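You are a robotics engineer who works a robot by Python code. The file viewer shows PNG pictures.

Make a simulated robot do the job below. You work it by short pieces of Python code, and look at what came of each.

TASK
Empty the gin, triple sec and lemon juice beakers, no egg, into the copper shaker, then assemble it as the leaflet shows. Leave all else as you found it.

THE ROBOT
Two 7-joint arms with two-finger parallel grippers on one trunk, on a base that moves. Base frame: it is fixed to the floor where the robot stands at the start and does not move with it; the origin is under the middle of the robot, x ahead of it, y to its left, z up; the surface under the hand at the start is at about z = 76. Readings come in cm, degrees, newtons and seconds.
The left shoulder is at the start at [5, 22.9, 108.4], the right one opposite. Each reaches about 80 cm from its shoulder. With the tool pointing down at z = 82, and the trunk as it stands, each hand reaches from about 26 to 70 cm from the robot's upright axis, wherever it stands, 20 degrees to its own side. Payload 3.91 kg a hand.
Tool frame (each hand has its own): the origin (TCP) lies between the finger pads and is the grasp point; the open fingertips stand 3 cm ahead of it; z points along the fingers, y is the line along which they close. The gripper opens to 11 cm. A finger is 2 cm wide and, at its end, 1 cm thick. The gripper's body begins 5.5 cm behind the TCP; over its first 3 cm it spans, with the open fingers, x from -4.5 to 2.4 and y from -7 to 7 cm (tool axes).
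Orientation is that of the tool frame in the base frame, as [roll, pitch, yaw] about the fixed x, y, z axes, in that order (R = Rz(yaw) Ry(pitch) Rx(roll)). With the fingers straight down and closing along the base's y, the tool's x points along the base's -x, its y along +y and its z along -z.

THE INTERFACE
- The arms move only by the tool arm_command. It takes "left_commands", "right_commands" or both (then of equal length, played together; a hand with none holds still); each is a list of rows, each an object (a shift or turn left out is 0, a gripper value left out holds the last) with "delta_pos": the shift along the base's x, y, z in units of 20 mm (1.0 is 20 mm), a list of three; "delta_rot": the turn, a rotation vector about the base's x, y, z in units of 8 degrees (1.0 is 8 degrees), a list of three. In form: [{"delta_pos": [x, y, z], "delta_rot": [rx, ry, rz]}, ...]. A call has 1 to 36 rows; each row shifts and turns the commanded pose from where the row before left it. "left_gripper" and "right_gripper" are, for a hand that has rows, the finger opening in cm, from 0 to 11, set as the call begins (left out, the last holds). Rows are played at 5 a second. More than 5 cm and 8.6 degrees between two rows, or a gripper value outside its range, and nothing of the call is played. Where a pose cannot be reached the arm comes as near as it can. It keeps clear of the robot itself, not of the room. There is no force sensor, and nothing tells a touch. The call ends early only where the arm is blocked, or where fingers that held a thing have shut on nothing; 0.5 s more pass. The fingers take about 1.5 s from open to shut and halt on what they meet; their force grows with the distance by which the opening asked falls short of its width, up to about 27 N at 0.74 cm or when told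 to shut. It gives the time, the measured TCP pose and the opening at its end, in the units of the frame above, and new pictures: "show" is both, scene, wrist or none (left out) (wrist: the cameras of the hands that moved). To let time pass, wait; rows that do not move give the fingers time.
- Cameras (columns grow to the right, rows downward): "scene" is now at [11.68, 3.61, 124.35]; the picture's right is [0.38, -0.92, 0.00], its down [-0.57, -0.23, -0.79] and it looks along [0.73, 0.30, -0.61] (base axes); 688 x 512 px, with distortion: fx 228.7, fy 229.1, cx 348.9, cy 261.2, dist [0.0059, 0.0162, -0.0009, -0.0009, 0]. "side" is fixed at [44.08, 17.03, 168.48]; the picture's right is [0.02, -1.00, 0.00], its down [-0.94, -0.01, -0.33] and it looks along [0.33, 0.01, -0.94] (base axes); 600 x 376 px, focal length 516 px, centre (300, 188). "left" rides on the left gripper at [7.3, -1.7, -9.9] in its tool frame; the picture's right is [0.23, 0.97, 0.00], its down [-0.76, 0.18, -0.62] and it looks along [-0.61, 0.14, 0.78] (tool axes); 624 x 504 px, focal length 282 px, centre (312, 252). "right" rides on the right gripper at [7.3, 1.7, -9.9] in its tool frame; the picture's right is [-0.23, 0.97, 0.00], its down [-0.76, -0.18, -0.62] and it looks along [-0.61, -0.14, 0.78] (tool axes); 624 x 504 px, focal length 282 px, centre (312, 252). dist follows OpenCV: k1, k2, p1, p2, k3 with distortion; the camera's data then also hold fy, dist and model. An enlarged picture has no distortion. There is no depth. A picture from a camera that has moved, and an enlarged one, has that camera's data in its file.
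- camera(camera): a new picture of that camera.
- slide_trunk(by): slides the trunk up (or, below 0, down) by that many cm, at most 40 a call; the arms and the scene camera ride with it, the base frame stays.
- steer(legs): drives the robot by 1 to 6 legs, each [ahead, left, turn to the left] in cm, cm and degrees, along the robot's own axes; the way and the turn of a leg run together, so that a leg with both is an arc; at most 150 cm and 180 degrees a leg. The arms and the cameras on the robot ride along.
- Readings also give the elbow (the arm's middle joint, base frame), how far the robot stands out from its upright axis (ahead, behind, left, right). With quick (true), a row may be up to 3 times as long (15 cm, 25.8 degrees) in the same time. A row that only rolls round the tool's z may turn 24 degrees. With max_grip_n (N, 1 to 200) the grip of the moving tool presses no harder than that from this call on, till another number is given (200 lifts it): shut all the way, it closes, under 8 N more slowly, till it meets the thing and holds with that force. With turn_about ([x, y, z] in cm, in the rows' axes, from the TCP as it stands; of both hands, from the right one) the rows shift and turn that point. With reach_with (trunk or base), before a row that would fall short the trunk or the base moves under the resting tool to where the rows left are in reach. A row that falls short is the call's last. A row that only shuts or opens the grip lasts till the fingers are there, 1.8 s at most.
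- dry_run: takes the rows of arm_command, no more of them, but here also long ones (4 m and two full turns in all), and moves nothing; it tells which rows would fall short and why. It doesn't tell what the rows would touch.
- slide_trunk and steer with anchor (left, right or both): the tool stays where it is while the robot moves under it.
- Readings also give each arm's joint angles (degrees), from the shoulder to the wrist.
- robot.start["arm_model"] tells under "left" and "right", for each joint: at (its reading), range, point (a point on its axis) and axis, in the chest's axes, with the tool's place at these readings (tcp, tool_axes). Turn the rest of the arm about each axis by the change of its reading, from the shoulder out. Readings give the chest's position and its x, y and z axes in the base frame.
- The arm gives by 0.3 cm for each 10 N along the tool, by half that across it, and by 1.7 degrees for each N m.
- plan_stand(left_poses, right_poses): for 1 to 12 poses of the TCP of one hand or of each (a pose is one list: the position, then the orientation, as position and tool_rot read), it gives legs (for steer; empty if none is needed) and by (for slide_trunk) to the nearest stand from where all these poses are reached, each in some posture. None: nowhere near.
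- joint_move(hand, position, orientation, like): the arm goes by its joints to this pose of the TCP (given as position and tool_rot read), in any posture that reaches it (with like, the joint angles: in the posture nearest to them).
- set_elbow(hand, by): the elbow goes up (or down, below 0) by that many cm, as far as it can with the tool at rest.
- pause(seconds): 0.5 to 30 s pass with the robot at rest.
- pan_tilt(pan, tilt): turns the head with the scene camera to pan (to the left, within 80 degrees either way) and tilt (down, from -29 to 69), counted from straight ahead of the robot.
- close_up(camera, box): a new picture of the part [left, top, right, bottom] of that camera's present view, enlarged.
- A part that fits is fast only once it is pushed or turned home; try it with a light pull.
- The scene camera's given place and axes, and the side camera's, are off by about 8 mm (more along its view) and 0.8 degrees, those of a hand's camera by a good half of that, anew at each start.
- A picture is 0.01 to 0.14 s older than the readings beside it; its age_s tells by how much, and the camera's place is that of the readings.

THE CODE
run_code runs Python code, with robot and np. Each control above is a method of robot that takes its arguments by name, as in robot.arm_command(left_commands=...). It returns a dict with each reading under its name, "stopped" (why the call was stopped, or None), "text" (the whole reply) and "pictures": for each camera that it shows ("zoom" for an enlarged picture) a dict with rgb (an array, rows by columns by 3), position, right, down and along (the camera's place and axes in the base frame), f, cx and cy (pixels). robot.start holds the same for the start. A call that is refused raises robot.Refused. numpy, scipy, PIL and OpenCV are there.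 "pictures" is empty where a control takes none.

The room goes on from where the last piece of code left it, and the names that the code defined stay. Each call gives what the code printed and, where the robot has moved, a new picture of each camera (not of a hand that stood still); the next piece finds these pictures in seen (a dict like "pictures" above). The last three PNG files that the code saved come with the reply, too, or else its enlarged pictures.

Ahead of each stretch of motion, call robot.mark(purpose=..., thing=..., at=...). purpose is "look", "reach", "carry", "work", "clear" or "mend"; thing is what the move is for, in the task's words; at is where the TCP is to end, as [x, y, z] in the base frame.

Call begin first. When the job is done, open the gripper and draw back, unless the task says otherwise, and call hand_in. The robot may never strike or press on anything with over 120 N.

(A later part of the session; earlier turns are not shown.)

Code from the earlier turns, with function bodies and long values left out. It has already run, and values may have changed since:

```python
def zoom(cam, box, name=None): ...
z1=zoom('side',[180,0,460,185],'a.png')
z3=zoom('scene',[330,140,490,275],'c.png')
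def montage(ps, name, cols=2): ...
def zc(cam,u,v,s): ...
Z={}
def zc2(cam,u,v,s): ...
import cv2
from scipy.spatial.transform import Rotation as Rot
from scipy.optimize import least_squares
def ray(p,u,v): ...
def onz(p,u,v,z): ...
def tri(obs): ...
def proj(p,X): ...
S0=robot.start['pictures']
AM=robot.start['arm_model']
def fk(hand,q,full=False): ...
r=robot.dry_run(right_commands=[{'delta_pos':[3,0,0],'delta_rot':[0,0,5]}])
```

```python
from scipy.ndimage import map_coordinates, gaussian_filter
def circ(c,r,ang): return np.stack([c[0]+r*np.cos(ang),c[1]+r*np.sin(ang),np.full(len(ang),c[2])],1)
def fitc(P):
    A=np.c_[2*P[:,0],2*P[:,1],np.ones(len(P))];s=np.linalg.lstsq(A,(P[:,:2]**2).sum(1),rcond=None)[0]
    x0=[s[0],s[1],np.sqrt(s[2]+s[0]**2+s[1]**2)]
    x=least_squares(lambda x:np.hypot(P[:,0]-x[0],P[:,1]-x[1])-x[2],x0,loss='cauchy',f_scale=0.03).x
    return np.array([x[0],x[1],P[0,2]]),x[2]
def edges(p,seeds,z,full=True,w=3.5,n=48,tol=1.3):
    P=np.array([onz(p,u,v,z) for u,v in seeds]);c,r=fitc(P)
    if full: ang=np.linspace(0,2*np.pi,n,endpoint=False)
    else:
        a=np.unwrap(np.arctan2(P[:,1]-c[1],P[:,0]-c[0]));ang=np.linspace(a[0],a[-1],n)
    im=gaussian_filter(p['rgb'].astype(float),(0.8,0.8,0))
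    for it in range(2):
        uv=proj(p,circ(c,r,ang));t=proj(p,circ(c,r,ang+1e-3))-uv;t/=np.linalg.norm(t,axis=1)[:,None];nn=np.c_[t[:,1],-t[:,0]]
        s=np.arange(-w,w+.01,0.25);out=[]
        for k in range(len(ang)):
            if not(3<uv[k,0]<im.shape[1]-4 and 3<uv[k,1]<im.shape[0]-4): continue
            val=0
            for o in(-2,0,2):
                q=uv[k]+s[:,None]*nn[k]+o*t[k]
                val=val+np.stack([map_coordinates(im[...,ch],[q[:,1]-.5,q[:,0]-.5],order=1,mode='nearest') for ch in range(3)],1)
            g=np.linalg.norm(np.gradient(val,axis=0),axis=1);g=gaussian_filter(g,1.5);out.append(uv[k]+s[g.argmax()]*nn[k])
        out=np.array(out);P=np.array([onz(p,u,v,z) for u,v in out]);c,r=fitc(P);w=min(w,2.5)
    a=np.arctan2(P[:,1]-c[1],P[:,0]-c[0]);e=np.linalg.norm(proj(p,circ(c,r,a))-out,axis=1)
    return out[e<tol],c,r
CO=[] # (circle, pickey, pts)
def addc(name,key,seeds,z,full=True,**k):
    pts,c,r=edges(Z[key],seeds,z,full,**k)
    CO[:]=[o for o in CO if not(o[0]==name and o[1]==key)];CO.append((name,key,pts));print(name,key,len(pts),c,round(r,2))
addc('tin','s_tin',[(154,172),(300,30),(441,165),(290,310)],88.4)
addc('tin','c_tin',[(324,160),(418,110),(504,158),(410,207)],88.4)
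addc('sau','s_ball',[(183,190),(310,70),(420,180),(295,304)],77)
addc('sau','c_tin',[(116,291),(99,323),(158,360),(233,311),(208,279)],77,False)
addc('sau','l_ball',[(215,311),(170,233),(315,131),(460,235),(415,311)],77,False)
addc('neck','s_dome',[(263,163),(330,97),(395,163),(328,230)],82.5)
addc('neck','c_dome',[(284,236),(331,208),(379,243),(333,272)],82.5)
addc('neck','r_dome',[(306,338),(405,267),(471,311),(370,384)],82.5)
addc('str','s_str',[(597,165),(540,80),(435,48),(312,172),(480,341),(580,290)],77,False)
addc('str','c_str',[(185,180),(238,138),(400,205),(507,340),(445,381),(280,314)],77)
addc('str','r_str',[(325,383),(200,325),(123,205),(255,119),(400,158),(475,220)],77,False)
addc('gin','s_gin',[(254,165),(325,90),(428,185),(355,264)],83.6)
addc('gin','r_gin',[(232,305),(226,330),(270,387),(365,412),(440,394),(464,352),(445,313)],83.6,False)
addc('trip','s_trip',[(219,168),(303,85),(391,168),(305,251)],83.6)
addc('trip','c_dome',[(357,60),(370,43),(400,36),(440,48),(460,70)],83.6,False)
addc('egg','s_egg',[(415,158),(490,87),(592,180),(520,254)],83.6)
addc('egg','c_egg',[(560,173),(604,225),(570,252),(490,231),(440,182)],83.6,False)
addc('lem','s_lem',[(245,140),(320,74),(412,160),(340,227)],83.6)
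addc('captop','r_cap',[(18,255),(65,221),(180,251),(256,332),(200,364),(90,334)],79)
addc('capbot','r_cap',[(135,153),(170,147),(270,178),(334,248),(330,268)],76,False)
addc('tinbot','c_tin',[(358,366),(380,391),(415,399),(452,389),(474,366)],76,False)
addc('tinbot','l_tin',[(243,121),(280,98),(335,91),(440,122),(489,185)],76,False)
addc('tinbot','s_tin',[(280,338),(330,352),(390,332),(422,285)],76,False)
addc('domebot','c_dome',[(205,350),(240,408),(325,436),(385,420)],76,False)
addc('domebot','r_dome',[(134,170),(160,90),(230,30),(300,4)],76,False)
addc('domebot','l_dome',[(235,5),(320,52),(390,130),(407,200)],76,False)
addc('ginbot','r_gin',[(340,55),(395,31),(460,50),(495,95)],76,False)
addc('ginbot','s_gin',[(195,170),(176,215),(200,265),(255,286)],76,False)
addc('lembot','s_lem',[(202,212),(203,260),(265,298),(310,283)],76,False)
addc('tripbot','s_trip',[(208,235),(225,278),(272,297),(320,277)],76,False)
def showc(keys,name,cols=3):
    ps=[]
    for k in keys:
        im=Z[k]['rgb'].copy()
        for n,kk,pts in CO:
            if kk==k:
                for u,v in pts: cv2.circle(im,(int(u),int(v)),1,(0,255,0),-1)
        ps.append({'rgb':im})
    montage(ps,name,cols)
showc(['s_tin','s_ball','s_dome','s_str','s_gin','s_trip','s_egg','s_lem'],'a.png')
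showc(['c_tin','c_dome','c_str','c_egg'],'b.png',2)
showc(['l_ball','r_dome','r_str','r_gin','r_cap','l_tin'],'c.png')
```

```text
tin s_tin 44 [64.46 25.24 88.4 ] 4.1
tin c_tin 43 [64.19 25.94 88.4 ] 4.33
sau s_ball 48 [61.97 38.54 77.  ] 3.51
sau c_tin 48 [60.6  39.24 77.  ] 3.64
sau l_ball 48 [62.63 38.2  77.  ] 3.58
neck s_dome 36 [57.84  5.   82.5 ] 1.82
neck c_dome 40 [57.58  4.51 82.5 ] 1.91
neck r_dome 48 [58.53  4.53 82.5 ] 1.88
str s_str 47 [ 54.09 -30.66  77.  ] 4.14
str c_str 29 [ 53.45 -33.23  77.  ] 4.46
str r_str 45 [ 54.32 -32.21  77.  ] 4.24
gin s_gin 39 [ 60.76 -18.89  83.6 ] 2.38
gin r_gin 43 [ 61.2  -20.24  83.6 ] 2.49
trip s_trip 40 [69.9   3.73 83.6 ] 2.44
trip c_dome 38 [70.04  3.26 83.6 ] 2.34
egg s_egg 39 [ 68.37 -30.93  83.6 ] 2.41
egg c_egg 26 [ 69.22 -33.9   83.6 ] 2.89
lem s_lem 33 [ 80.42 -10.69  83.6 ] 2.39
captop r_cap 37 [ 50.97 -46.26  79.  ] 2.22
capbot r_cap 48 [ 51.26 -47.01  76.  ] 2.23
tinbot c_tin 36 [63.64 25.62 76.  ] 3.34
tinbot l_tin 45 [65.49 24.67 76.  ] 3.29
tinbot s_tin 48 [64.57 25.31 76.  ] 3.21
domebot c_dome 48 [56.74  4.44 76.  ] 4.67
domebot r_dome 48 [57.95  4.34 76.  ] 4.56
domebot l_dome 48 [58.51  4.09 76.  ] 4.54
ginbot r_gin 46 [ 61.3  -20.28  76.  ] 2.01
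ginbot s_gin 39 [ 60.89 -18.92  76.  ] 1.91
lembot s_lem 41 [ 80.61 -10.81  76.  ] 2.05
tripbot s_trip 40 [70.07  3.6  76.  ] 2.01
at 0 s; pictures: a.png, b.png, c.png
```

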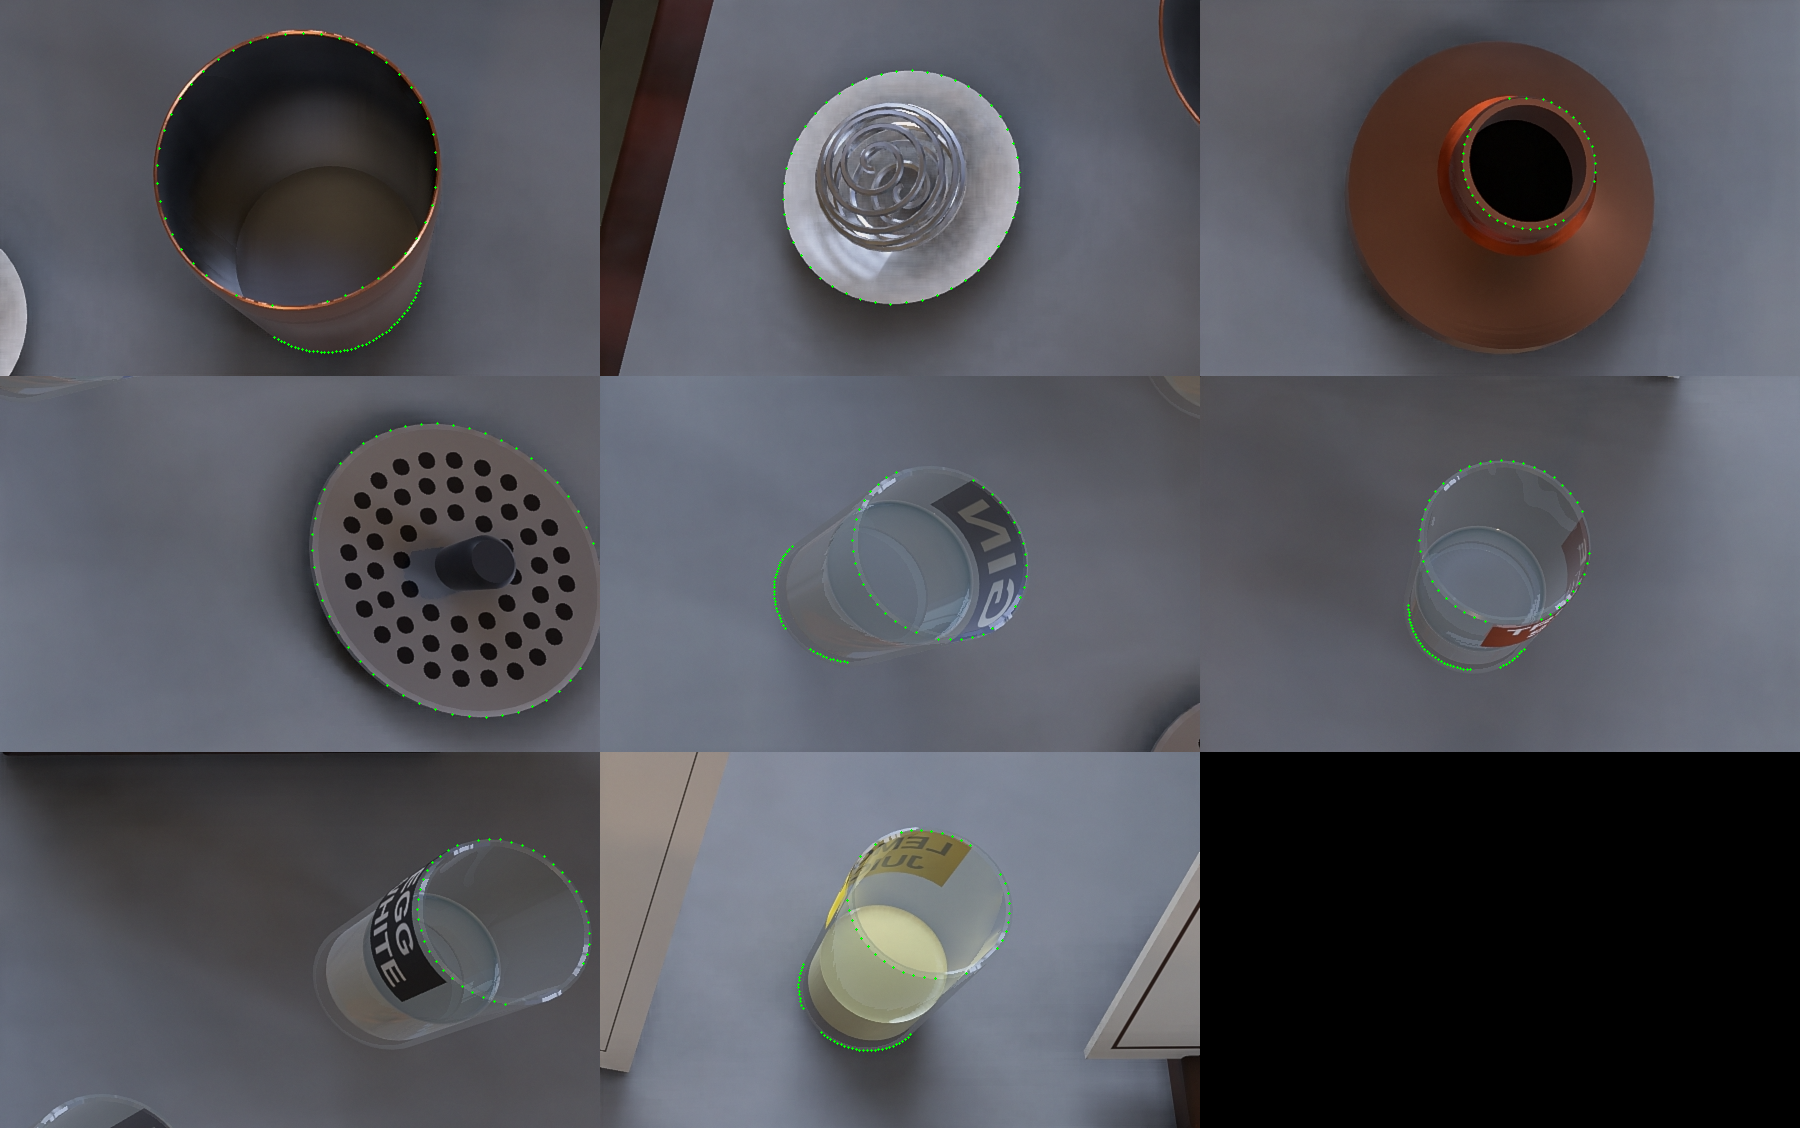

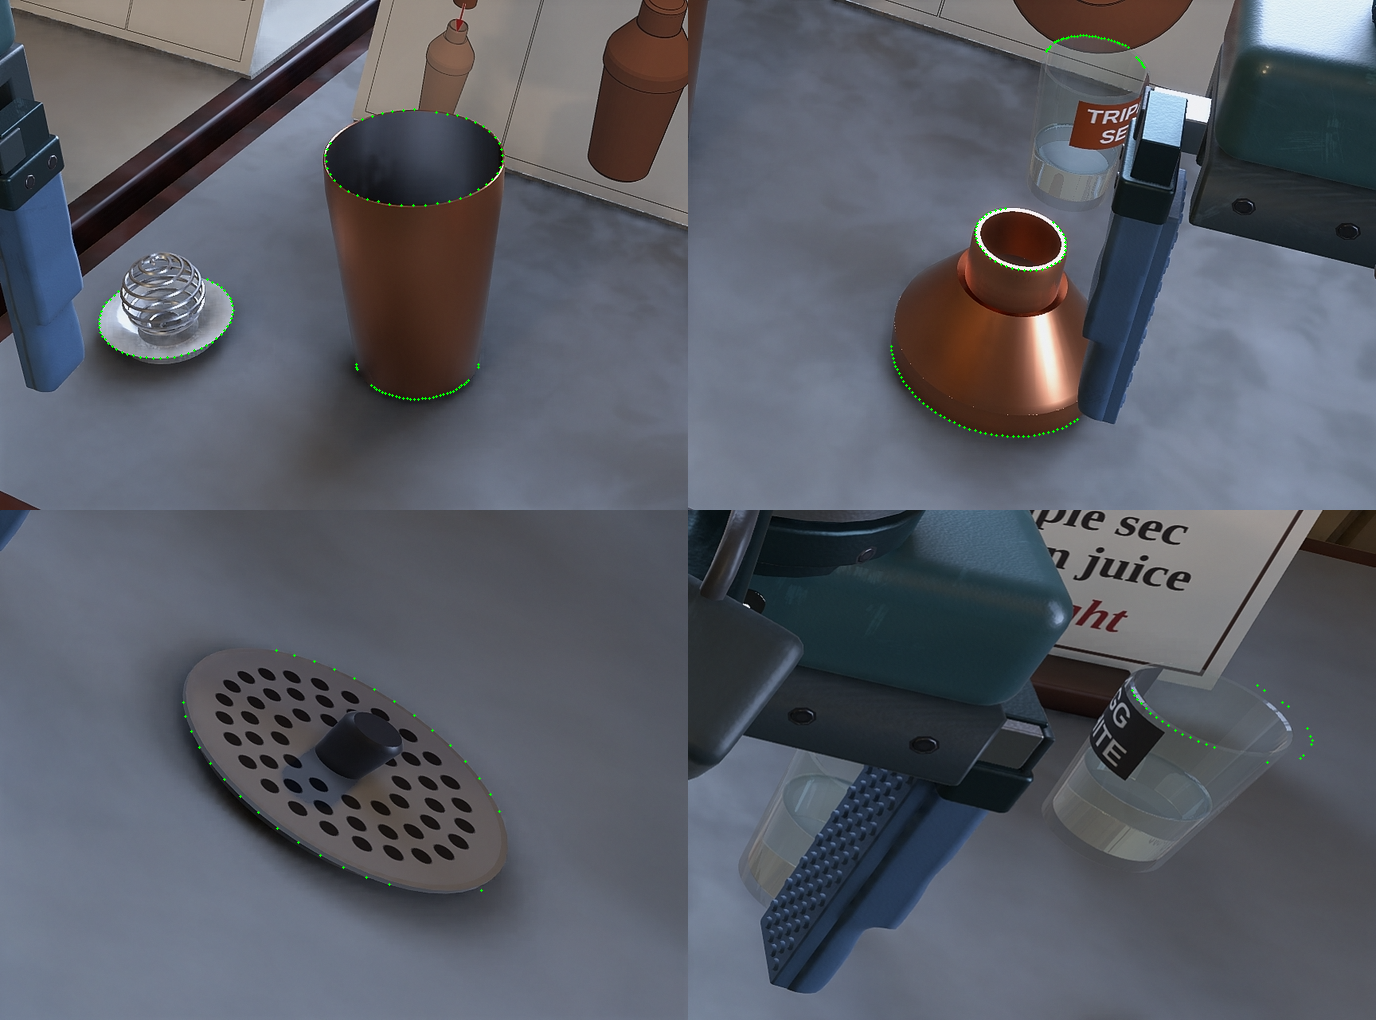

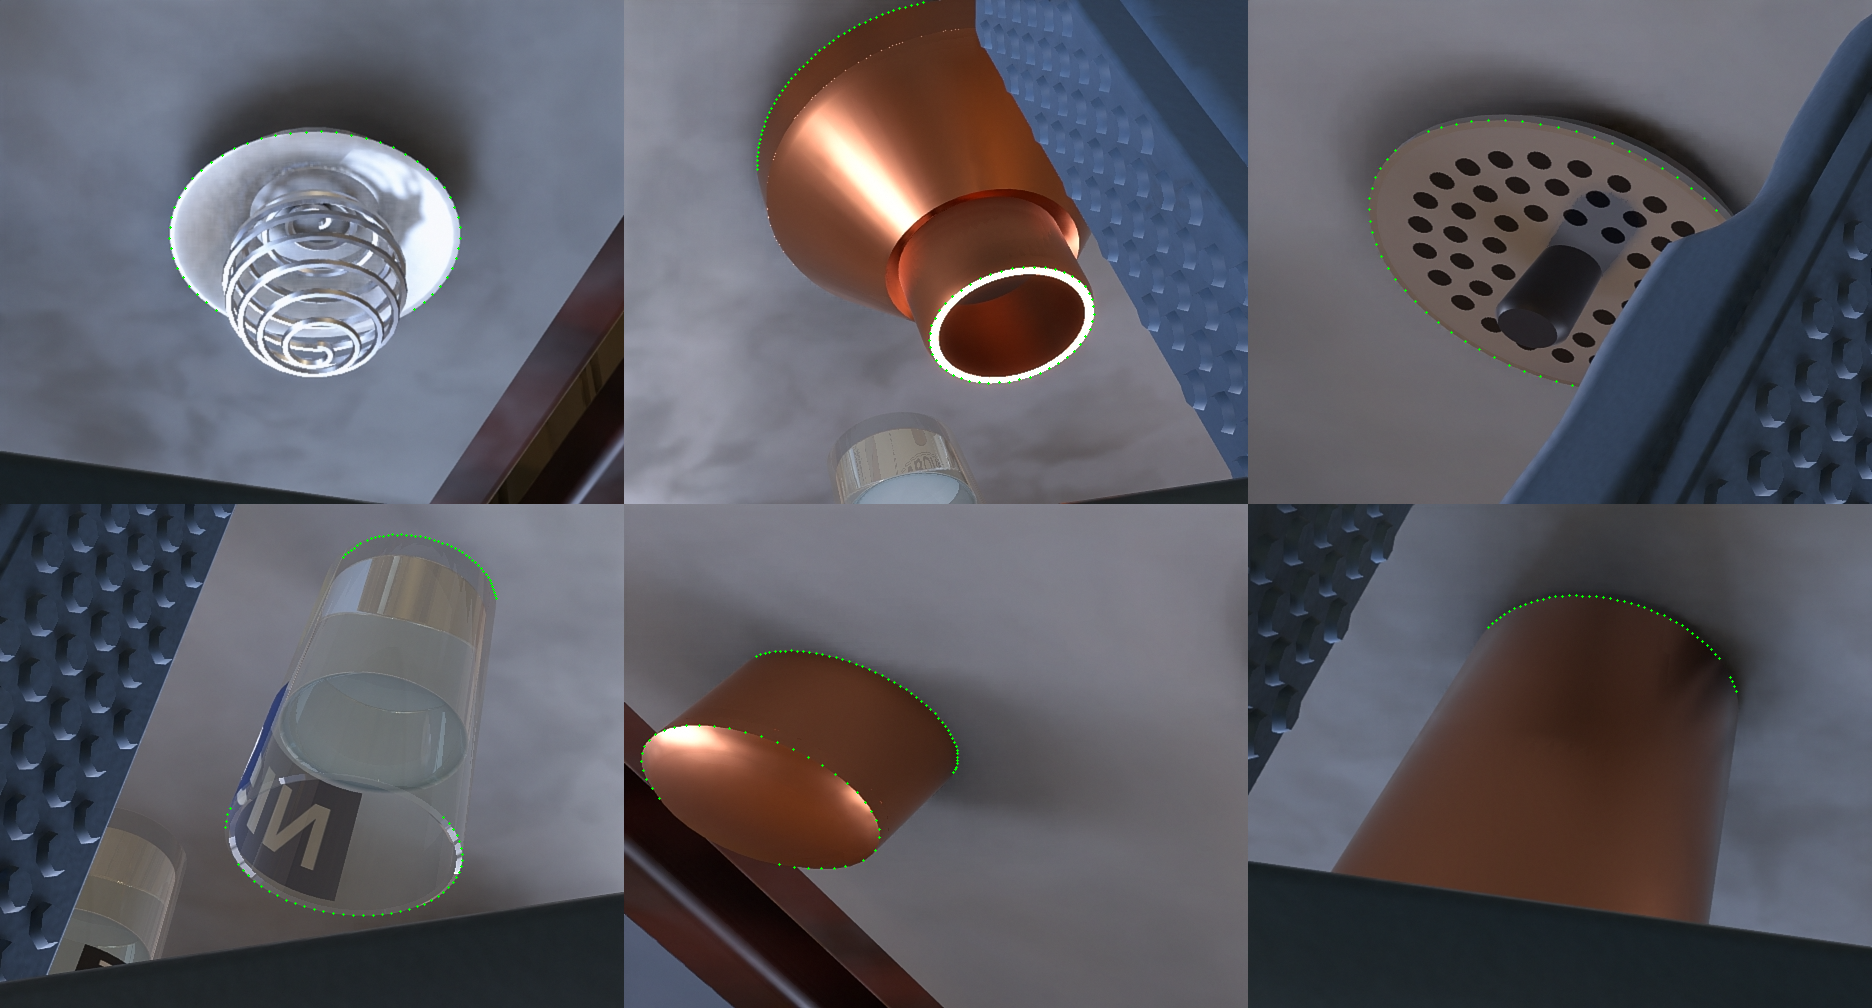

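```python
CO[:]=[o for o in CO if not(o[0]=='egg' and o[1]=='c_egg')]
Z['s_leaf']=z1;Z['c_leaf']=z3
PO=[('cor','s_lh',277,173.5),('cor','c_cor',362,255.5),('cor','l_cor',186,253),
    ('cor2','s_lh',143.5,152),('cor2','c_cor',284,217.5),
    ('leafTR','s_leaf',574,66),('leafTR','c_leaf',616,110),
    ('leafBL','s_leaf',45,291),('leafBL','c_tin',352,118),
    ('ball','s_ball',291,177),('ball','c_tin',163,294),('ball','l_ball',315,285),
    ('knob','s_str',494,184),('knob','c_str',378,222),('knob','r_str',279,326),
    ('cardBR','s_card',553,262),('cardBR','c_egg',515,165)]
AX={'tin':'tin','tinbot':'tin','neck':'dome','domebot':'dome','gin':'gin','ginbot':'gin','trip':'trip','tripbot':'trip','lem':'lem','lembot':'lem','captop':'cap','capbot':'cap'}
ZN={'tinbot':'T','domebot':'T','ginbot':'T','tripbot':'T','lembot':'T','capbot':'T','gin':'bk','trip':'bk','lem':'bk','egg':'bk'}
RN={'ginbot':'bkb','tripbot':'bkb','lembot':'bkb','gin':'bk','trip':'bk','lem':'bk','egg':'bk'}
PAX={'knob':'str','ball':'sau'};PZ={'cor':'T'}
Z0={'T':76,'bk':83.6,'tin':88.4,'sau':77,'neck':82.5,'str':77,'captop':79}
V={}
def corr(p,d):
    M=np.array([p['right'],p['down'],p['along']],float).T
    U,_,Vt=np.linalg.svd(M);M=U@Vt
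    q=dict(p);q['position']=np.array(p['position'])+M@d[:3];M=M@Rot.from_rotvec(np.radians(d[3:])).as_matrix()
    q['right'],q['down'],q['along']=M.T;return q
def cam(key,V_=None):
    V_=V_ or V
    return corr(Z[key],V_['cam_'+key[0]]+V_.get('shot_'+key.split('_')[0],np.zeros(6)))
SIG={'s':[.6,.6,1.2,.6,.6,.6],'c':[.6,.6,1.2,.6,.6,.6],'l':[.3,.3,.5,.35,.35,.35],'r':[.3,.3,.5,.35,.35,.35]}
EXTRA=[]
def bundle(verbose=True):
    names=[]
    def need(n,v):
        if n not in V: V[n]=np.atleast_1d(np.array(v,float))
        if n not in names: names.append(n)
    for c in 'sclr': need('cam_'+c,np.zeros(6))
    keys=sorted({o[1] for o in CO}|{o[1] for o in PO})
    for k in keys:
        if k[0]!='s': need('shot_'+k.split('_')[0],np.zeros(6))
    for n,k,pts in CO:
        zn=ZN.get(n,n);need('z_'+zn,Z0.get(zn,80))
        c,r=fitc(np.array([onz(cam(k),u,v,V['z_'+zn][0]) for u,v in pts]))
        need('xy_'+AX.get(n,n),c[:2]);need('r_'+RN.get(n,n),r)
    for n in sorted({o[0] for o in PO}):
        X,_=tri([(cam(k),u,v) for m,k,u,v in PO if m==n])
        need('xy_'+PAX.get(n,n),X[:2]);need('z_'+PZ.get(n,n),X[2])
    sz=[len(V[n]) for n in names];off=np.r_[0,np.cumsum(sz)]
    def res(x,detail=False):
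        W={n:x[off[i]:off[i+1]] for i,n in enumerate(names)};C={k:cam(k,W) for k in keys};R=[];D=[]
        for n,k,pts in CO:
            p=C[k];c=np.r_[W['xy_'+AX.get(n,n)],W['z_'+ZN.get(n,n)]];r=W['r_'+RN.get(n,n)][0]
            d=p['along']+((pts[:,0]-p['cx'])/p['f'])[:,None]*p['right']+((pts[:,1]-p['cy'])/p['f'])[:,None]*p['down']
            P=p['position']+d*((c[2]-p['position'][2])/d[:,2])[:,None]
            e=np.hypot(*(P-c)[:,:2].T)-r;R.append(e/0.04*np.sqrt(5/len(e)));D.append((n,k,round(float(e.mean()),2),round(float(e.std()),2)))
        for n,k,u,v in PO:
            p=C[k];X=np.r_[W['xy_'+PAX.get(n,n)],W['z_'+PZ.get(n,n)]]
            e=(proj(p,X)[0]-[u,v]);R.append(e/2.0);D.append((n,k,e.round(1)))
        for n in names:
            if n.startswith('cam_'): R.append(W[n]/SIG[n[4]])
            if n.startswith('shot_'): R.append(W[n]/np.array([.06,.06,.06,.07,.07,.07]))
        R.append((W['z_T']-76)/0.3)
        for f in EXTRA: R.append(np.atleast_1d(f(W)))
        return (W,D) if detail else np.concatenate(R)
    s=least_squares(res,np.concatenate([V[n] for n in names]),loss='soft_l1',f_scale=2)
    W,D=res(s.x,True);V.update(W);sd=np.sqrt(np.diag(np.linalg.pinv(s.jac.T@s.jac)))
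    if verbose:
        print('cost',s.cost)
        for i,n in enumerate(names): print(n,V[n],'+-',sd[off[i]:off[i+1]])
    return D
D=bundle();print(D)
```

```text
cost 52.92593055931619
cam_s [ 0.41 -0.36 -0.61 -0.37  0.07 -0.23] +- [0.27 0.37 0.62 0.15 0.12 0.22]
cam_c [ 1.23 -0.25  2.75 -0.08 -0.18  0.6 ] +- [0.28 0.24 0.43 0.14 0.21 0.17]
cam_l [ 0.08 -0.28 -0.2   0.58  0.02  0.15] +- [0.26 0.24 0.3  0.26 0.26 0.2 ]
cam_r [ 0.23 -0.14  0.2   0.3  -0.13  0.02] +- [0.27 0.23 0.29 0.21 0.21 0.19]
shot_c [ 0.01 -0.    0.   -0.   -0.    0.01] +- [0.06 0.06 0.06 0.07 0.07 0.07]
shot_l [ 0.   -0.01 -0.    0.02  0.    0.01] +- [0.06 0.06 0.06 0.07 0.07 0.07]
shot_r [ 0.01 -0.01  0.    0.01 -0.01  0.  ] +- [0.06 0.06 0.06 0.07 0.07 0.07]
z_tin [88.57] +- [0.23]
xy_tin [64.18 24.73] +- [0.35 0.26]
r_tin [4.11] +- [0.04]
z_sau [77.11] +- [0.27]
xy_sau [61.54 38.05] +- [0.35 0.31]
r_sau [3.52] +- [0.03]
z_neck [83.09] +- [0.25]
xy_dome [57.46  4.4 ] +- [0.31 0.26]
r_neck [1.81] +- [0.02]
z_str [77.02] +- [0.28]
xy_str [ 53.9  -31.65] +- [0.35 0.46]
r_str [4.2] +- [0.04]
z_bk [83.58] +- [0.25]
xy_gin [ 60.66 -19.77] +- [0.35 0.38]
r_bk [2.42] +- [0.02]
xy_trip [69.74  3.08] +- [0.38 0.28]
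xy_egg [ 68.35 -31.85] +- [0.4  0.47]
xy_lem [ 80.33 -11.38] +- [0.45 0.36]
z_captop [78.7] +- [0.27]
xy_cap [ 50.78 -46.02] +- [0.37 0.58]
r_captop [2.21] +- [0.03]
z_T [76.21] +- [0.27]
r_capbot [2.19] +- [0.06]
r_tinbot [3.19] +- [0.04]
r_domebot [4.55] +- [0.05]
r_bkb [1.99] +- [0.03]
z_ball [78.58] +- [0.27]
xy_cardBR [ 78.43 -37.3 ] +- [0.49 0.54]
z_cardBR [78.01] +- [0.33]
xy_cor [49.32 46.93] +- [0.32 0.36]
xy_cor2 [50.19 52.62] +- [0.34 0.41]
z_cor2 [75.95] +- [0.34]
z_knob [79.01] +- [0.27]
xy_leafBL [84.6  37.81] +- [0.57 0.39]
z_leafBL [76.43] +- [0.4]
xy_leafTR [92.28 -6.16] +- [0.58 0.37]
z_leafTR [102.58] +- [0.31]
[('tin', 's_tin', -0.0, 0.01), ('tin', 'c_tin', 0.0, 0.03), ('sau', 's_ball', 0.0, 0.01), ('sau', 'c_tin', 0.0, 0.01), ('sau', 'l_ball', -0.0, 0.01), ('neck', 's_dome', 0.01, 0.02), ('neck', 'c_dome', -0.0, 0.02), ('neck', 'r_dome', -0.01, 0.01), ('str', 's_str', -0.03, 0.01), ('str', 'c_str', 0.06, 0.01), ('str', 'r_str', -0.03, 0.01), ('gin', 's_gin', -0.02, 0.03), ('gin', 'r_gin', 0.02, 0.02), ('trip', 's_trip', 0.03, 0.02), ('trip', 'c_dome', -0.03, 0.08), ('egg', 's_egg', 0.01, 0.01), ('lem', 's_lem', -0.02, 0.02), ('captop', 'r_cap', 0.0, 0.01), ('capbot', 'r_cap', 0.0, 0.0), ('tinbot', 'c_tin', -0.01, 0.02), ('tinbot', 'l_tin', -0.0, 0.01), ('tinbot', 's_tin', 0.02, 0.02), ('domebot', 'c_dome', 0.01, 0.02), ('domebot', 'r_dome', -0.02, 0.01), ('domebot', 'l_dome', 0.0, 0.01), ('ginbot', 'r_gin', 0.01, 0.02), ('ginbot', 's_gin', -0.01, 0.03), ('lembot', 's_lem', 0.02, 0.02), ('tripbot', 's_trip', -0.02, 0.05), ('cor', 's_lh', array([1. , 2.7])), ('cor', 'c_cor', array([-0.8, -2.1])), ('cor', 'l_cor', array([-0.2,  1. ])), ('cor2', 's_lh', array([ 0.2, -0.1])), ('cor2', 'c_cor', array([-0.3,  0. ])), ('leafTR', 's_leaf', array([ 0., -0.])),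 ('leafTR', 'c_leaf', array([-0., -0.])), ('leafBL', 's_leaf', array([-0.5,  0.2])), ('leafBL', 'c_tin', array([ 0.4, -0. ])), ('ball', 's_ball', array([ 0.2, -0.6])), ('ball', 'c_tin', array([-0.1, -0.8])), ('ball', 'l_ball', array([-0.1, -0.5])), ('knob', 's_str', array([-1. ,  1.2])), ('knob', 'c_str', array([-1.6, -0.2])), ('knob', 'r_str', array([0.6, 2.1])), ('cardBR', 's_card', array([-0.4, -0.1])), ('cardBR', 'c_egg', array([0.3, 0. ]))]
at 0 s; pictures: none, as the robot has not moved
```

```python
cBL=onz(cam('s_card'),107,270,78.0);print('cardBL',cBL)
o,d=ray(cam('s_card'),228,60);cTL=o+d*(cBL[1]-o[1])/d[1];print('cardTL',cTL)
print('card base',onz(cam('s_card'),173,329,76.1),onz(cam('s_card'),495,326,76.1))
lBR=onz(cam('s_leafR'),252,282,76.3);print('leafBR',lBR)
def box(x0,x1,y0,y1,z0,z1,s=0.7):
    g=[np.linspace(a,b,max(2,int(np.ceil((b-a)/s))+1)) for a,b in((x0,x1),(y0,y1),(z0,z1))]
    P=np.stack(np.meshgrid(*g,indexing='ij'),-1);m=np.ones(P.shape[:3],bool);m[1:-1,1:-1,1:-1]=False
    return P[m]
def cylp(r0,r1,z0,z1,n=20,m=6):
    a=np.linspace(0,2*np.pi,n,endpoint=False)
    return np.concatenate([circ([0,0,z],r,a) for z,r in zip(np.linspace(z0,z1,m),np.linspace(r0,r1,m))])
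def handpts(w,hand='right'):
    s=1 if hand=='right' else -1;h=w/2
    sph=np.random.RandomState(0).randn(200,3);sph=sph/np.linalg.norm(sph,axis=1)[:,None]*6+[0,0,-19]
    return np.concatenate([box(-1,1,h,h+1,0,3,.5),box(-1,1,-h-1,-h,0,3,.5),box(-1.1,1.1,h,h+1.5,-5.5,0,.5),box(-1.1,1.1,-h-1.5,-h,-5.5,0,.5),
      box(-2.4,2.4,-6.3,6.3,-10.5,-5.5),box(-4.5,-2.4,-3,3,-10.5,-5.5),cylp(4.3,4.3,-15,-10.5),box(5.3,10.5,s*1.7-2.5,s*1.7+2.5,-13.5,-8.3,1),sph])
def Rtool(psi,alpha,up=True):
    p,a=np.radians([psi,alpha]);z=np.array([np.cos(p)*np.cos(a),np.sin(p)*np.cos(a),-np.sin(a)])
    x=np.array([np.cos(p)*np.sin(a),np.sin(p)*np.sin(a),np.cos(a)])*(1 if up else -1)
    return np.stack([x,np.cross(z,x),z],1)
def dcyl(P,xy,r0,r1,z0,z1):
    rr=np.hypot(P[:,0]-xy[0],P[:,1]-xy[1])-np.interp(P[:,2],[z0,z1],[r0,r1]);dz=P[:,2]-z1
    return (np.hypot(np.maximum(rr,0),np.maximum(dz,0))+np.minimum(np.maximum(rr,dz),0)).min()
def drect(P,o,a,b):
    Q=P-o;u=np.clip(Q@a/(a@a),0,1);v=np.clip(Q@b/(b@b),0,1);return np.linalg.norm(Q-u[:,None]*a-v[:,None]*b,axis=1).min()
TZ=76.1
def clear(P,skip=()):
    D={'table':P[:,2].min()-TZ,'tin':dcyl(P,V['xy_tin'],3.25,4.25,TZ,88.6),'dome':min(dcyl(P,V['xy_dome'],5.3,2.2,TZ,81.2),dcyl(P,V['xy_dome'],1.9,1.9,TZ,83.1)),'ball':dcyl(P,V['xy_sau'],3.5,2.3,TZ,81),
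       'str':min(dcyl(P,V['xy_str'],4.2,4.2,TZ,77),dcyl(P,V['xy_str'],.8,.8,TZ,79)),'cap':dcyl(P,V['xy_cap'],2.2,2.2,TZ,79)}
    for b in['gin','trip','lem','egg']: D[b]=dcyl(P,V['xy_'+b],2,2.45,TZ,83.6)
    D['card']=drect(P,cBL,np.r_[V['xy_cardBR'],78]-cBL,cTL-cBL)
    D['leaf']=drect(P,lBR,np.r_[V['xy_leafBL'],76.3]-lBR,np.r_[V['xy_leafTR'],V['z_leafTR']]-lBR)
    return {k:round(float(v),1) for k,v in sorted(D.items(),key=lambda kv:kv[1]) if k not in skip}
HP=handpts(7)
for b in['gin','trip','lem']:
  for al in(25,35):
    for psi in(-10,0,10,20,35,50):
        c=clear(HP@Rtool(psi,al).T+np.r_[V['xy_'+b],TZ+4],[b]);print(b,al,psi,list(c.items())[:3])
```

```text
cardBL [ 77.67 -17.68  78.  ]
cardTL [ 80.99 -17.68  92.46]
card base [ 75.64 -21.06  76.1 ] [ 76.06 -35.37  76.1 ]
leafBR [77.45 -3.74 76.3 ]
gin 25 -10 [('table', 1.8), ('str', 4.1), ('egg', 6.7)]
gin 25 0 [('table', 1.8), ('str', 3.6), ('egg', 6.6)]
gin 25 10 [('table', 1.8), ('str', 3.4), ('egg', 6.8)]
gin 25 20 [('table', 1.8), ('str', 2.8), ('egg', 7.1)]
gin 25 35 [('table', 1.8), ('str', 2.1), ('egg', 6.3)]
gin 25 50 [('table', 1.8), ('str', 1.9), ('egg', 4.9)]
gin 35 -10 [('table', 1.5), ('str', 5.0), ('egg', 6.8)]
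gin 35 0 [('table', 1.5), ('str', 4.5), ('egg', 6.7)]
gin 35 10 [('table', 1.5), ('str', 4.3), ('egg', 6.9)]
gin 35 20 [('table', 1.5), ('str', 3.6), ('egg', 7.0)]
gin 35 35 [('table', 1.5), ('str', 3.1), ('egg', 6.2)]
gin 35 50 [('table', 1.5), ('str', 3.4), ('egg', 4.9)]
trip 25 -10 [('dome', -1.3), ('table', 1.8), ('leaf', 6.5)]
trip 25 0 [('dome', -1.7), ('table', 1.8), ('leaf', 5.9)]
trip 25 10 [('dome', -1.3), ('table', 1.8), ('leaf', 5.3)]
trip 25 20 [('dome', -0.8), ('table', 1.8), ('leaf', 4.8)]
trip 25 35 [('dome', -0.1), ('table', 1.8), ('leaf', 4.3)]
trip 25 50 [('dome', 1.3), ('table', 1.8), ('gin', 2.7)]
trip 35 -10 [('dome', -0.7), ('table', 1.5), ('leaf', 6.4)]
trip 35 0 [('dome', -0.7), ('table', 1.5), ('leaf', 5.8)]
trip 35 10 [('dome', -0.7), ('table', 1.5), ('leaf', 5.2)]
trip 35 20 [('dome', 0.4), ('table', 1.5), ('leaf', 4.8)]
trip 35 35 [('dome', 0.1), ('table', 1.5), ('leaf', 4.4)]
trip 35 50 [('table', 1.5), ('dome', 1.8), ('leaf', 4.1)]
lem 25 -10 [('card', 1.5), ('table', 1.8), ('leaf', 2.1)]
lem 25 0 [('card', 1.3), ('gin', 1.8), ('table', 1.8)]
lem 25 10 [('gin', 0.4), ('card', 0.8), ('table', 1.8)]
lem 25 20 [('gin', -0.2), ('card', 0.2), ('table', 1.8)]
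lem 25 35 [('gin', -0.1), ('card', 0.0), ('table', 1.8)]
lem 25 50 [('card', 0.0), ('egg', 0.8), ('table', 1.8)]
lem 35 -10 [('table', 1.5), ('card', 1.5), ('leaf', 2.0)]
lem 35 0 [('card', 1.3), ('table', 1.5), ('leaf', 2.2)]
lem 35 10 [('card', 0.9), ('table', 1.5), ('leaf', 2.2)]
lem 35 20 [('card', 0.1), ('table', 1.5), ('gin', 2.2)]
lem 35 35 [('card', 0.0), ('table', 1.5), ('leaf', 2.1)]
lem 35 50 [('card', 0.0), ('table', 1.5), ('leaf', 2.2)]
at 0 s; pictures: none, as the robot has not moved
```

```python
BH=7.4;BR=2.42;GH=4.0
BK=cylp(2.0,BR,-GH,BH-GH,24,10)  # about TCP, upright
def pourpose(th,psi,al,dl,lipz,back,side=0):
    d=np.array([np.cos(np.radians(psi+dl)),np.sin(np.radians(psi+dl)),0]);ax=np.cross([0,0,1],d)
    Q=Rot.from_rotvec(ax*np.radians(th)).as_matrix()
    lip=np.r_[V['xy_tin'],V['z_tin']+lipz]-back*d+side*ax*np.sign(dl)
    return lip-Q@(d*BR+[0,0,BH-GH]),Q@Rtool(psi,al),Q
HC=handpts(4.5)
for al in(30,35,45):
  for dl in(90,70,50,30):
    out=[]
    for th in(0,20,45,60,75,90,105,118):
        for lz in np.arange(1,12,.25):
            P,R,Q=pourpose(th,40,al,dl,lz,1.6)
            if dcyl(np.r_[HC@R.T+P,BK@Q.T+P],V['xy_tin'],3.25,4.25,TZ,88.6)>1.0: break
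        out.append(float(lz))
    print(al,dl,out)
for al in (40,45,50):
  for psi in (20,35,45,55): print(al,psi,list(clear(HP@Rtool(psi,al).T+np.r_[V['xy_trip'],TZ+4],['trip']).items())[:3])
def ik(hand,P,R,q,base,it=60):
    Rb=Rot.from_euler('z',base[2],degrees=True).as_matrix();Pc=Rb.T@(P-np.r_[base[0],base[1],base[3]]);Rc=Rb.T@R
    rg=np.array(AM[hand]['range']);mid=rg.mean(1);hw=(rg[:,1]-rg[:,0])/2;q=np.array(q,float)
    for i in range(it):
        p,r,pts,axs=fk(hand,q,True);e=np.r_[Pc-p,20*Rot.from_matrix(Rc@r.T).as_rotvec()]
        if i>4 and np.linalg.norm(e)<.02: break
        J=np.r_[np.cross(axs,p-pts).T,20*axs.T];Ji=J.T@np.linalg.inv(J@J.T+4*np.eye(6))
        dq=np.degrees(Ji@e)
        if i<4: dq+=(np.eye(7)-np.linalg.pinv(J)@J)@(-4*((q-mid)/hw)**3)
        q=np.clip(q+dq/max(1,abs(dq).max()/10),rg[:,0]+2,rg[:,1]-2)
    return q,np.linalg.norm(e),Rb@pts[3]+np.r_[base[0],base[1],base[3]]
def lerp(a,b,n):
    rv=Rot.from_matrix(b[1]@a[1].T).as_rotvec()
    return [(a[0]+(b[0]-a[0])*t,Rot.from_rotvec(rv*t).as_matrix()@a[1]) for t in np.linspace(0,1,n+1)[1:]]
def simseq(hand,seq,q,base):
    for (n0,*a),(n1,*b) in zip(seq[:-1],seq[1:]):
        em=0
        for P,R in lerp(a,b,8): q,e,el=ik(hand,P,R,q,base);em=max(em,e)
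        print(n1.ljust(8),q.round(0),round(em,1),el.round(0))
def A(n,z): return np.r_[V['xy_'+n],z]
def mk(base,pp,dl):
    s=[('0',np.array([41.4+base[0],-4.7+base[1],95.7]),Rtool(180,90)),('a',np.array([54,-8,96.]),Rtool(90,70))]
    for b,psi,al in(('gin',0,35),('trip',55,38),('lem',-10,35)):
        s+=[(b,A(b,80),Rtool(psi,al))]+[('p%d'%th,*pourpose(th,pp,al,dl,lz,1.6)[:2]) for th,lz in((0,9),(60,4),(115,3),(0,9))]+[(b,A(b,80),Rtool(psi,al))]
    s+=[('str',A('str',80.5),Rtool(0,90)),('t',A('tin',92.5),Rtool(60,90)),('cap',A('cap',80),Rtool(-20,90)),('t',A('tin',101),Rtool(60,90))]
    return s
base=[18,8,0,108.4]
simseq('right',mk(base,35,65),robot.start['right_joint angles'],base)
```

```text
30 90 [8.5, 8.0, 5.25, 4.75, 5.0, 5.0, 5.25, 5.25]
30 70 [8.5, 8.0, 6.0, 4.5, 3.25, 2.5, 2.0, 2.25]
30 50 [8.5, 8.0, 6.25, 5.0, 4.0, 2.0, 1.25, 1.25]
30 30 [8.5, 8.0, 5.75, 4.75, 3.5, 1.25, 1.25, 1.25]
35 90 [8.5, 8.0, 5.25, 4.75, 5.0, 5.0, 5.5, 5.75]
35 70 [8.5, 8.0, 6.0, 4.5, 3.25, 3.0, 3.5, 3.25]
35 50 [8.5, 8.0, 6.0, 5.0, 3.5, 2.0, 1.25, 1.25]
35 30 [8.5, 8.0, 5.75, 4.75, 2.5, 1.25, 1.25, 1.25]
45 90 [8.5, 8.0, 5.25, 4.5, 4.75, 5.0, 6.0, 6.75]
45 70 [8.5, 8.0, 6.0, 4.5, 3.25, 4.0, 4.5, 4.5]
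45 50 [8.5, 8.0, 6.0, 5.0, 3.0, 2.0, 1.5, 2.0]
45 30 [8.5, 8.0, 5.75, 4.5, 1.75, 1.25, 1.25, 1.25]
40 20 [('dome', 0.6), ('table', 1.3), ('leaf', 4.8)]
40 35 [('dome', 0.6), ('table', 1.3), ('leaf', 4.3)]
40 45 [('table', 1.3), ('dome', 1.4), ('leaf', 4.2)]
40 55 [('table', 1.3), ('dome', 2.4), ('leaf', 4.1)]
45 20 [('dome', 1.0), ('table', 1.2), ('leaf', 4.7)]
45 35 [('table', 1.2), ('dome', 1.2), ('leaf', 4.3)]
45 45 [('table', 1.2), ('dome', 1.6), ('leaf', 4.2)]
45 55 [('table', 1.2), ('dome', 2.6), ('leaf', 4.1)]
50 20 [('table', 1.1), ('dome', 1.5), ('leaf', 4.7)]
50 35 [('table', 1.1), ('dome', 1.8), ('leaf', 4.3)]
50 45 [('table', 1.1), ('dome', 1.9), ('leaf', 4.1)]
50 55 [('table', 1.1), ('dome', 2.6), ('leaf', 4.1)]
a        [105.  60. -96. 126. -71.  74. -26.] 0.0 [ 40. -41. 113.]
gin      [  16.   70.  -50.  133. -162.   59.   77.] 8.2 [ 28. -44.  97.]
p0       [  80.   10.  -87.  107. -149.   69.   69.] 6.6 [ 53. -18. 103.]
p60      [ 105.  -15. -111.   88. -123.   92.   45.] 0.0 [ 52.  -5. 115.]
p115     [  92.  -21. -116.   66. -146.  113.   -3.] 9.7 [ 51.  -2. 108.]
p0       [  84.   10.  -91.  107. -147.   67.   73.] 6.9 [ 54. -18. 105.]
gin      [  48.   74.  -85.  134. -162.   60.   90.] 9.2 [ 31. -44. 102.]
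trip     [  39.   34.  -53.  101. -124.   47.   -7.] 6.8 [ 41. -31.  88.]
p0       [  62.    5.  -69.  105. -155.   80.   50.] 0.0 [ 51. -16.  95.]
p60      [ 101.  -15. -107.   85. -125.   97.   41.] 0.0 [ 52.  -5. 113.]
p115     [  92.  -21. -118.   64. -145.  113.   -2.] 11.3 [ 51.  -2. 108.]
p0       [  86.    9.  -91.  105. -143.   67.   72.] 8.7 [ 54. -18. 106.]
trip     [  72.   41.  -98.  101. -123.   23.   20.] 0.0 [ 46. -34. 101.]
lem      [  76.   36. -103.   90. -162.   61.   96.] 1.6 [ 49. -31. 102.]
p0       [  86.   10.  -92.  107. -147.   66.   75.] 0.0 [ 54. -18. 106.]
p60      [ 106.  -15. -112.   88. -121.   90.   46.] 0.0 [ 51.  -5. 116.]
p115     [  92.  -21. -116.   66. -146.  113.   -3.] 9.7 [ 51.  -2. 108.]
p0       [  84.   10.  -91.  107. -147.   67.   73.] 6.9 [ 54. -18. 105.]
lem      [  77.   35. -103.   90. -162.   61.   96.] 0.1 [ 49. -31. 102.]
str      [ 77.  84. -93. 115. -98.  76.  32.] 0.0 [ 28. -45. 107.]
t        [ 94. -20. -90.  49. -86.  91.   9.] 0.0 [ 51.  -2. 111.]
cap      [ 80.  95. -98.  99. -92.  72.  24.] 0.0 [ 22. -46. 108.]
t        [104. -21. -87.  42. -80.  98.   6.] 1.0 [ 50.  -2. 115.]
at 0 s; pictures: none, as the robot has not moved
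```

```python
def Ry(a): c,s=np.cos(a),np.sin(a);return np.array([[c,0,s],[0,1,0],[-s,0,c]])
def Rz(a): c,s=np.cos(a),np.sin(a);return np.array([[c,-s,0],[s,c,0],[0,0,1]])
_q4=np.radians(np.linspace(8,170,200));_L=np.array([np.linalg.norm(np.array([2,0,-31])+Ry(-a)@[-2,0,-30]) for a in _q4])
SW=np.radians(np.arange(0,131,6.))
def aik(hand,P,R,base,flip=False):
    s=1 if hand=='left' else -1
    Rb=Rz(np.radians(base[2]));Pc=Rb.T@(P-np.array([base[0],base[1],base[3]]));Rc=Rb.T@R;sh=np.array([5,22.9*s,0])
    W=Pc-19*Rc[:,2]-sh;L=np.linalg.norm(W);q4=np.interp(L,_L[::-1],_q4[::-1]);e0=np.array([2,0,-31.]);wl=e0+Ry(-q4)@[-2,0,-30]
    a=wl/np.linalg.norm(wl);b=np.array([a[2],0,-a[0]]);Ml=np.stack([a,b,np.cross(a,b)],1)
    u=W/L;dn=np.array([0,0,-1.])+u*u[2];dn/=np.linalg.norm(dn);ou=s*np.cross(u,dn)
    bb=np.cos(SW)[:,None]*dn+np.sin(SW)[:,None]*ou;uu=np.tile(u,(len(SW),1));R3=np.stack([uu,bb,np.cross(uu,bb)],2)@Ml.T
    q1=-np.arctan2(R3[:,0,2],R3[:,2,2]);q2=s*np.arcsin(-R3[:,1,2]);q3=s*np.arctan2(R3[:,1,0],R3[:,1,1])
    Wm=(R3@Ry(-q4)).transpose(0,2,1)@Rc@np.diag([-1,1,-1]);sg=1 if flip else -1
    be=sg*np.arccos(np.clip(Wm[:,2,2],-1,1));q5=s*np.arctan2(sg*Wm[:,1,2],sg*Wm[:,0,2]);q7=s*np.arctan2(sg*Wm[:,2,1],-sg*Wm[:,2,0])
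    q=np.degrees(np.stack([q1,q2,q3,np.full(len(SW),q4),q5,-be,q7],1));rg=np.array(AM[hand]['range']);el=R3@e0+sh
    m=np.minimum(q-rg[:,0],rg[:,1]-q).min(1);m=np.minimum(m,np.degrees(q4)-20);m=np.minimum(m,abs(q[:,5]))
    m=np.minimum(m,(el[:,2]+base[3]-86)*4)
    return q,m,el@Rb.T+[base[0],base[1],base[3]]
q,m,el=aik('right',np.array([41.35,-4.74,95.73]),Rtool(180,90),[0,0,0,108.4]);print(q[17:20])
import itertools,time
def score(base,pp,dl,flip,G,det=False):
    ps=[(b,A(b,80),Rtool(psi,al)) for b,psi,al in G]+[('p%d'%th,*pourpose(th,pp,40,dl,lz,1.6)[:2]) for th,lz in((10,9),(60,4.5),(112,2.5))]
    ms=[]
    for n,P,R in ps:
        q,m,el=aik('right',P,R,base,flip);k=m.argmax();ms.append(m[k])
        if det: print(n,q[k].round(0),m[k].round(0),el[k].round(0),np.degrees(SW[m>5])[[0,-1]] if (m>5).any() else None)
    for n,P in(('str',A('str',80.5)),('cap',A('cap',80)),('t',A('tin',92)),('t',A('tin',102))):
        best=max((aik('right',P,Rtool(y,90),base,flip)[1].max()) for y in(0,180));ms.append(best)
        if det: print(n,best)
    return min(ms)
G=(('gin',25,40),('trip',50,40),('lem',-5,40));rs=np.random.RandomState(1);res=[];t0=time.time()
while time.time()-t0<25:
    base=[rs.uniform(8,20),rs.uniform(0,26),rs.uniform(-15,15),108.4];pp=rs.uniform(-20,100);dl=rs.choice([-60,-45,45,60]);fl=rs.rand()<.4
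    res.append((score(base,pp,dl,fl,G),base,pp,dl,fl))
res.sort(key=lambda r:-r[0]);print(len(res))
for dl in(-60,-45,45,60):
  for fl in(0,1):
    for r in [r for r in res if r[3]==dl and r[4]==fl][:3]: print(round(r[0]),np.round(r[1]),round(r[2]),r[3:])
score(*res[0][1:],G,True)
```

```text
[[ 106.28   23.81  -97.45  102.97  -75.66   86.01 -102.31]
 [ 111.23   22.98 -103.25  102.97  -71.86   81.44 -103.65]
 [ 116.03   21.7  -108.9   102.97  -67.9    76.96 -105.32]]
10246
25 [ 10.  21.   6. 108.] 14 (np.int64(-60), False)
25 [ 11.  23.   4. 108.] 18 (np.int64(-60), False)
25 [ 10.  21.   6. 108.] -17 (np.int64(-60), False)
24 [ 11.  24.   9. 108.] 20 (np.int64(-60), True)
23 [ 14.  24.  -2. 108.] 15 (np.int64(-60), True)
23 [ 15.  26.   2. 108.] -1 (np.int64(-60), True)
26 [  8.  21.   8. 108.] -16 (np.int64(-45), False)
24 [ 10.  21.   4. 108.] 11 (np.int64(-45), False)
24 [ 14.  24.  -4. 108.] -3 (np.int64(-45), False)
23 [ 13.  24.   2. 108.] 5 (np.int64(-45), True)
23 [ 19.  25. -10. 108.] 7 (np.int64(-45), True)
22 [ 17.  25.  -6. 108.] 4 (np.int64(-45), True)
19 [ 14.  20.   0. 108.] 89 (np.int64(45), False)
19 [ 11.  24.   7. 108.] 86 (np.int64(45), False)
18 [  8.  20.  11. 108.] 82 (np.int64(45), False)
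19 [ 19.  26.  -4. 108.] 100 (np.int64(45), True)
19 [ 10.  23.   7. 108.] 91 (np.int64(45), True)
17 [  9.   9.  15. 108.] 97 (np.int64(45), True)
15 [ 10.  11.  10. 108.] 64 (np.int64(60), False)
15 [ 12.  23.   3. 108.] 62 (np.int64(60), False)
15 [ 11.  16.   6. 108.] 69 (np.int64(60), False)
22 [ 10.  23.   2. 108.] 93 (np.int64(60), True)
21 [ 14.  25.  10. 108.] 97 (np.int64(60), True)
21 [ 16.  25.  -7. 108.] 97 (np.int64(60), True)
gin [-23.  65.  15.  98. -95.  37. -26.] 37.0 [ 18. -29.  96.] [ 54. 108.]
trip [ 47.  56. -57.  87. -91.  37. -28.] 37.0 [ 35. -23.  96.] [ 48. 126.]
lem [  86.   50. -117.   69. -138.   28.   75.] 26.0 [ 41. -20. 106.] [ 36. 126.]
p10 [ 107.    7. -109.   93. -117.   82.  118.] 30.0 [ 47.   2. 117.] [ 12. 126.]
p60 [  75.   26.  -71.   97. -114.   68.  111.] 47.0 [ 46.  -8. 102.] [ 12. 126.]
p112 [ 59.  35. -61.  90. -63.  39.  83.] 39.0 [ 42. -13.  96.] [ 36. 126.]
str 40.684711115860395
cap 26.7585848542546
t 32.60811750570416
t 27.455813156617552
at 0 s; pictures: none, as the robot has not moved
```

```python
ST=dict(robot.start);CMD={}
def pose(hand): return np.array(ST[hand+'_position'],float),Rot.from_euler('xyz',ST[hand+'_tool_rot'],degrees=True).as_matrix()
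def path(start,wps,v=4.0,w=7.5,k=3):
    """wps: (P,R[,v[,w]]); returns one pose per row, corners rounded, eased in and out"""
    Ps=[start[0]];Qs=[Rot.from_matrix(start[1]).as_quat()];T=[0];prev=start
    for wp in wps:
        vv=wp[2] if len(wp)>2 else v;ww=wp[3] if len(wp)>3 else w
        dt=max(np.linalg.norm(wp[0]-prev[0])/vv,np.degrees(Rot.from_matrix(wp[1]@prev[1].T).magnitude())/ww,1e-3)
        for P,R in lerp(prev,wp,12):
            q=Rot.from_matrix(R).as_quat();Ps.append(P);Qs.append(q*np.sign(q@Qs[-1]));T.append(T[-1]+dt/12)
        prev=wp
    X=np.c_[np.array(Ps),np.array(Qs)];T=np.array(T);n=int(np.ceil(T[-1]+k-1e-6));T=T*(n-k)/T[-1];out=[]
    for i in range(1,n+1):
        ts=np.linspace(i-k,i,25);x=np.array([np.interp(ts,T,X[:,j]).mean() for j in range(7)])
        out.append((x[:3],Rot.from_quat(x[3:]).as_matrix()))
    return out
def torows(start,ps):
    rows=[];prev=start
    for P,R in ps:
        rows.append({'delta_pos':((P-prev[0])/2).tolist(),'delta_rot':(np.degrees(Rot.from_matrix(R@prev[1].T).as_rotvec())/8).tolist()});prev=(P,R)
    return rows
def dry(hand,ps,off=(0,0,0)):
    return robot.dry_run(**{hand+'_commands':torows(pose(hand),[(p[0]-np.array(off),p[1]) for p in ps])})['text']
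def pclear(ps,pts,skip=()):
    m={}
    for P,R in ps:
        for k,v in clear(pts@R.T+P,skip).items(): m[k]=min(m.get(k,99),v)
    return sorted(m.items(),key=lambda kv:kv[1])[:4]
OFF=(13,22,0)
GR={'gin':(25,28),'trip':(56,33),'lem':(-8,30)}
pre=[(np.array([54,3,94.]),Rtool(120,72)),(np.array([53,-12,91.]),Rtool(70,50)),(A('gin',80.1),Rtool(*GR['gin']))]
def pourseq(pp,al,dl): return [pourpose(th,pp,al,dl,lz,1.6)[:2] for th,lz in((0,9),(45,6),(75,3.5),(110,2.5),(60,6),(0,9))]
up=lambda b,z:(A(b,z),Rtool(*GR[b]))
print(dry('right',pre+[up('gin',93)]+pourseq(25,28,-60)+[up('gin',93),up('gin',80)],OFF))
print(dry('right',pre+[up('trip',80),up('trip',93)]+pourseq(35,33,-60)+[up('trip',93),up('trip',80)],OFF))
print(dry('right',pre+[up('trip',80),up('lem',80),up('lem',93)]+pourseq(15,30,-60)+[up('lem',93),up('lem',80)],OFF))
print(dry('right',pre+[up('lem',80),(A('str',80.5),Rtool(0,90)),(A('str',95),Rtool(0,90)),(A('tin',92.5),Rtool(60,90)),(A('cap',95),Rtool(-20,90)),(A('cap',80),Rtool(-20,90)),(A('tin',104),Rtool(60,90))],OFF))
print('dispenser',onz(corr(S0['scene'],V['cam_c']),192,208,76),onz(corr(S0['scene'],V['cam_c']),185,233,76))
```

```text
every row is in reach
every row is in reach
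every row is in reach
right hand would fall short: row 5, 6, 7, 8, 9, 10 (row 5: joint 7 at its end (1 is at the shoulder); short by 3.6 cm and 6.0 degrees; another posture of the arm reaches the last pose; with reach_with the robot looks for a place from which the rows are in reach)
dispenser [ 80.45 111.38  76.  ] [62.76 93.8  76.  ]
at 0 s; pictures: scene, side
```

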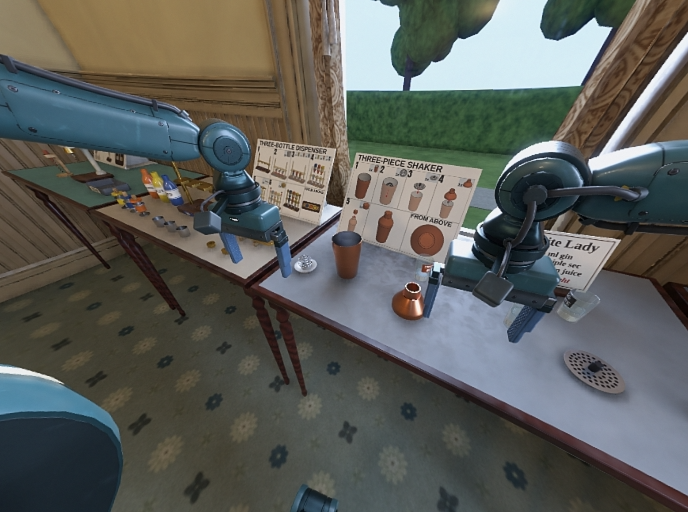

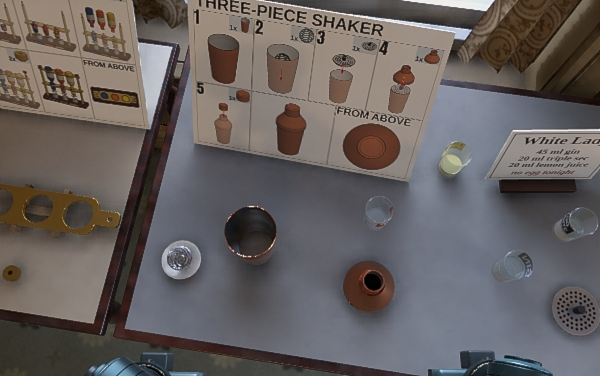

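```python
t=dry('right',pre+[up('trip',80),up('lem',80),up('lem',93),(A('str',90),Rtool(30,90)),(A('str',80.5),Rtool(30,90)),(A('str',95),Rtool(30,90)),(A('tin',92.5),Rtool(60,90)),(A('cap',95),Rtool(0,90)),(A('cap',80),Rtool(0,90)),(A('tin',104),Rtool(60,90))],OFF);print(t)
def upd(r):
    ST.update({k:v for k,v in r.items() if k!='pictures'});print(r['text']);return r
if t.startswith('every'):
    robot.mark(purpose='reach',thing='gin beaker',at=[54.4,17.3,95.7])
    r=upd(robot.steer(legs=[[13,22,0]]))
    robot.mark(purpose='look',thing='beakers and shaker',at=list(map(float,ST['right_position'])))
    r=upd(robot.pan_tilt(pan=-20,tilt=38))
```

```text
right hand would fall short: row 7, 8, 9, 10, 11, 12, 13 (row 7: joint 7 at its end (1 is at the shoulder); short by 14.9 cm and 31.0 degrees; another posture of the arm reaches the last pose; with reach_with the robot looks for a place from which the rows are in reach)
at 0 s; pictures: scene, side
```

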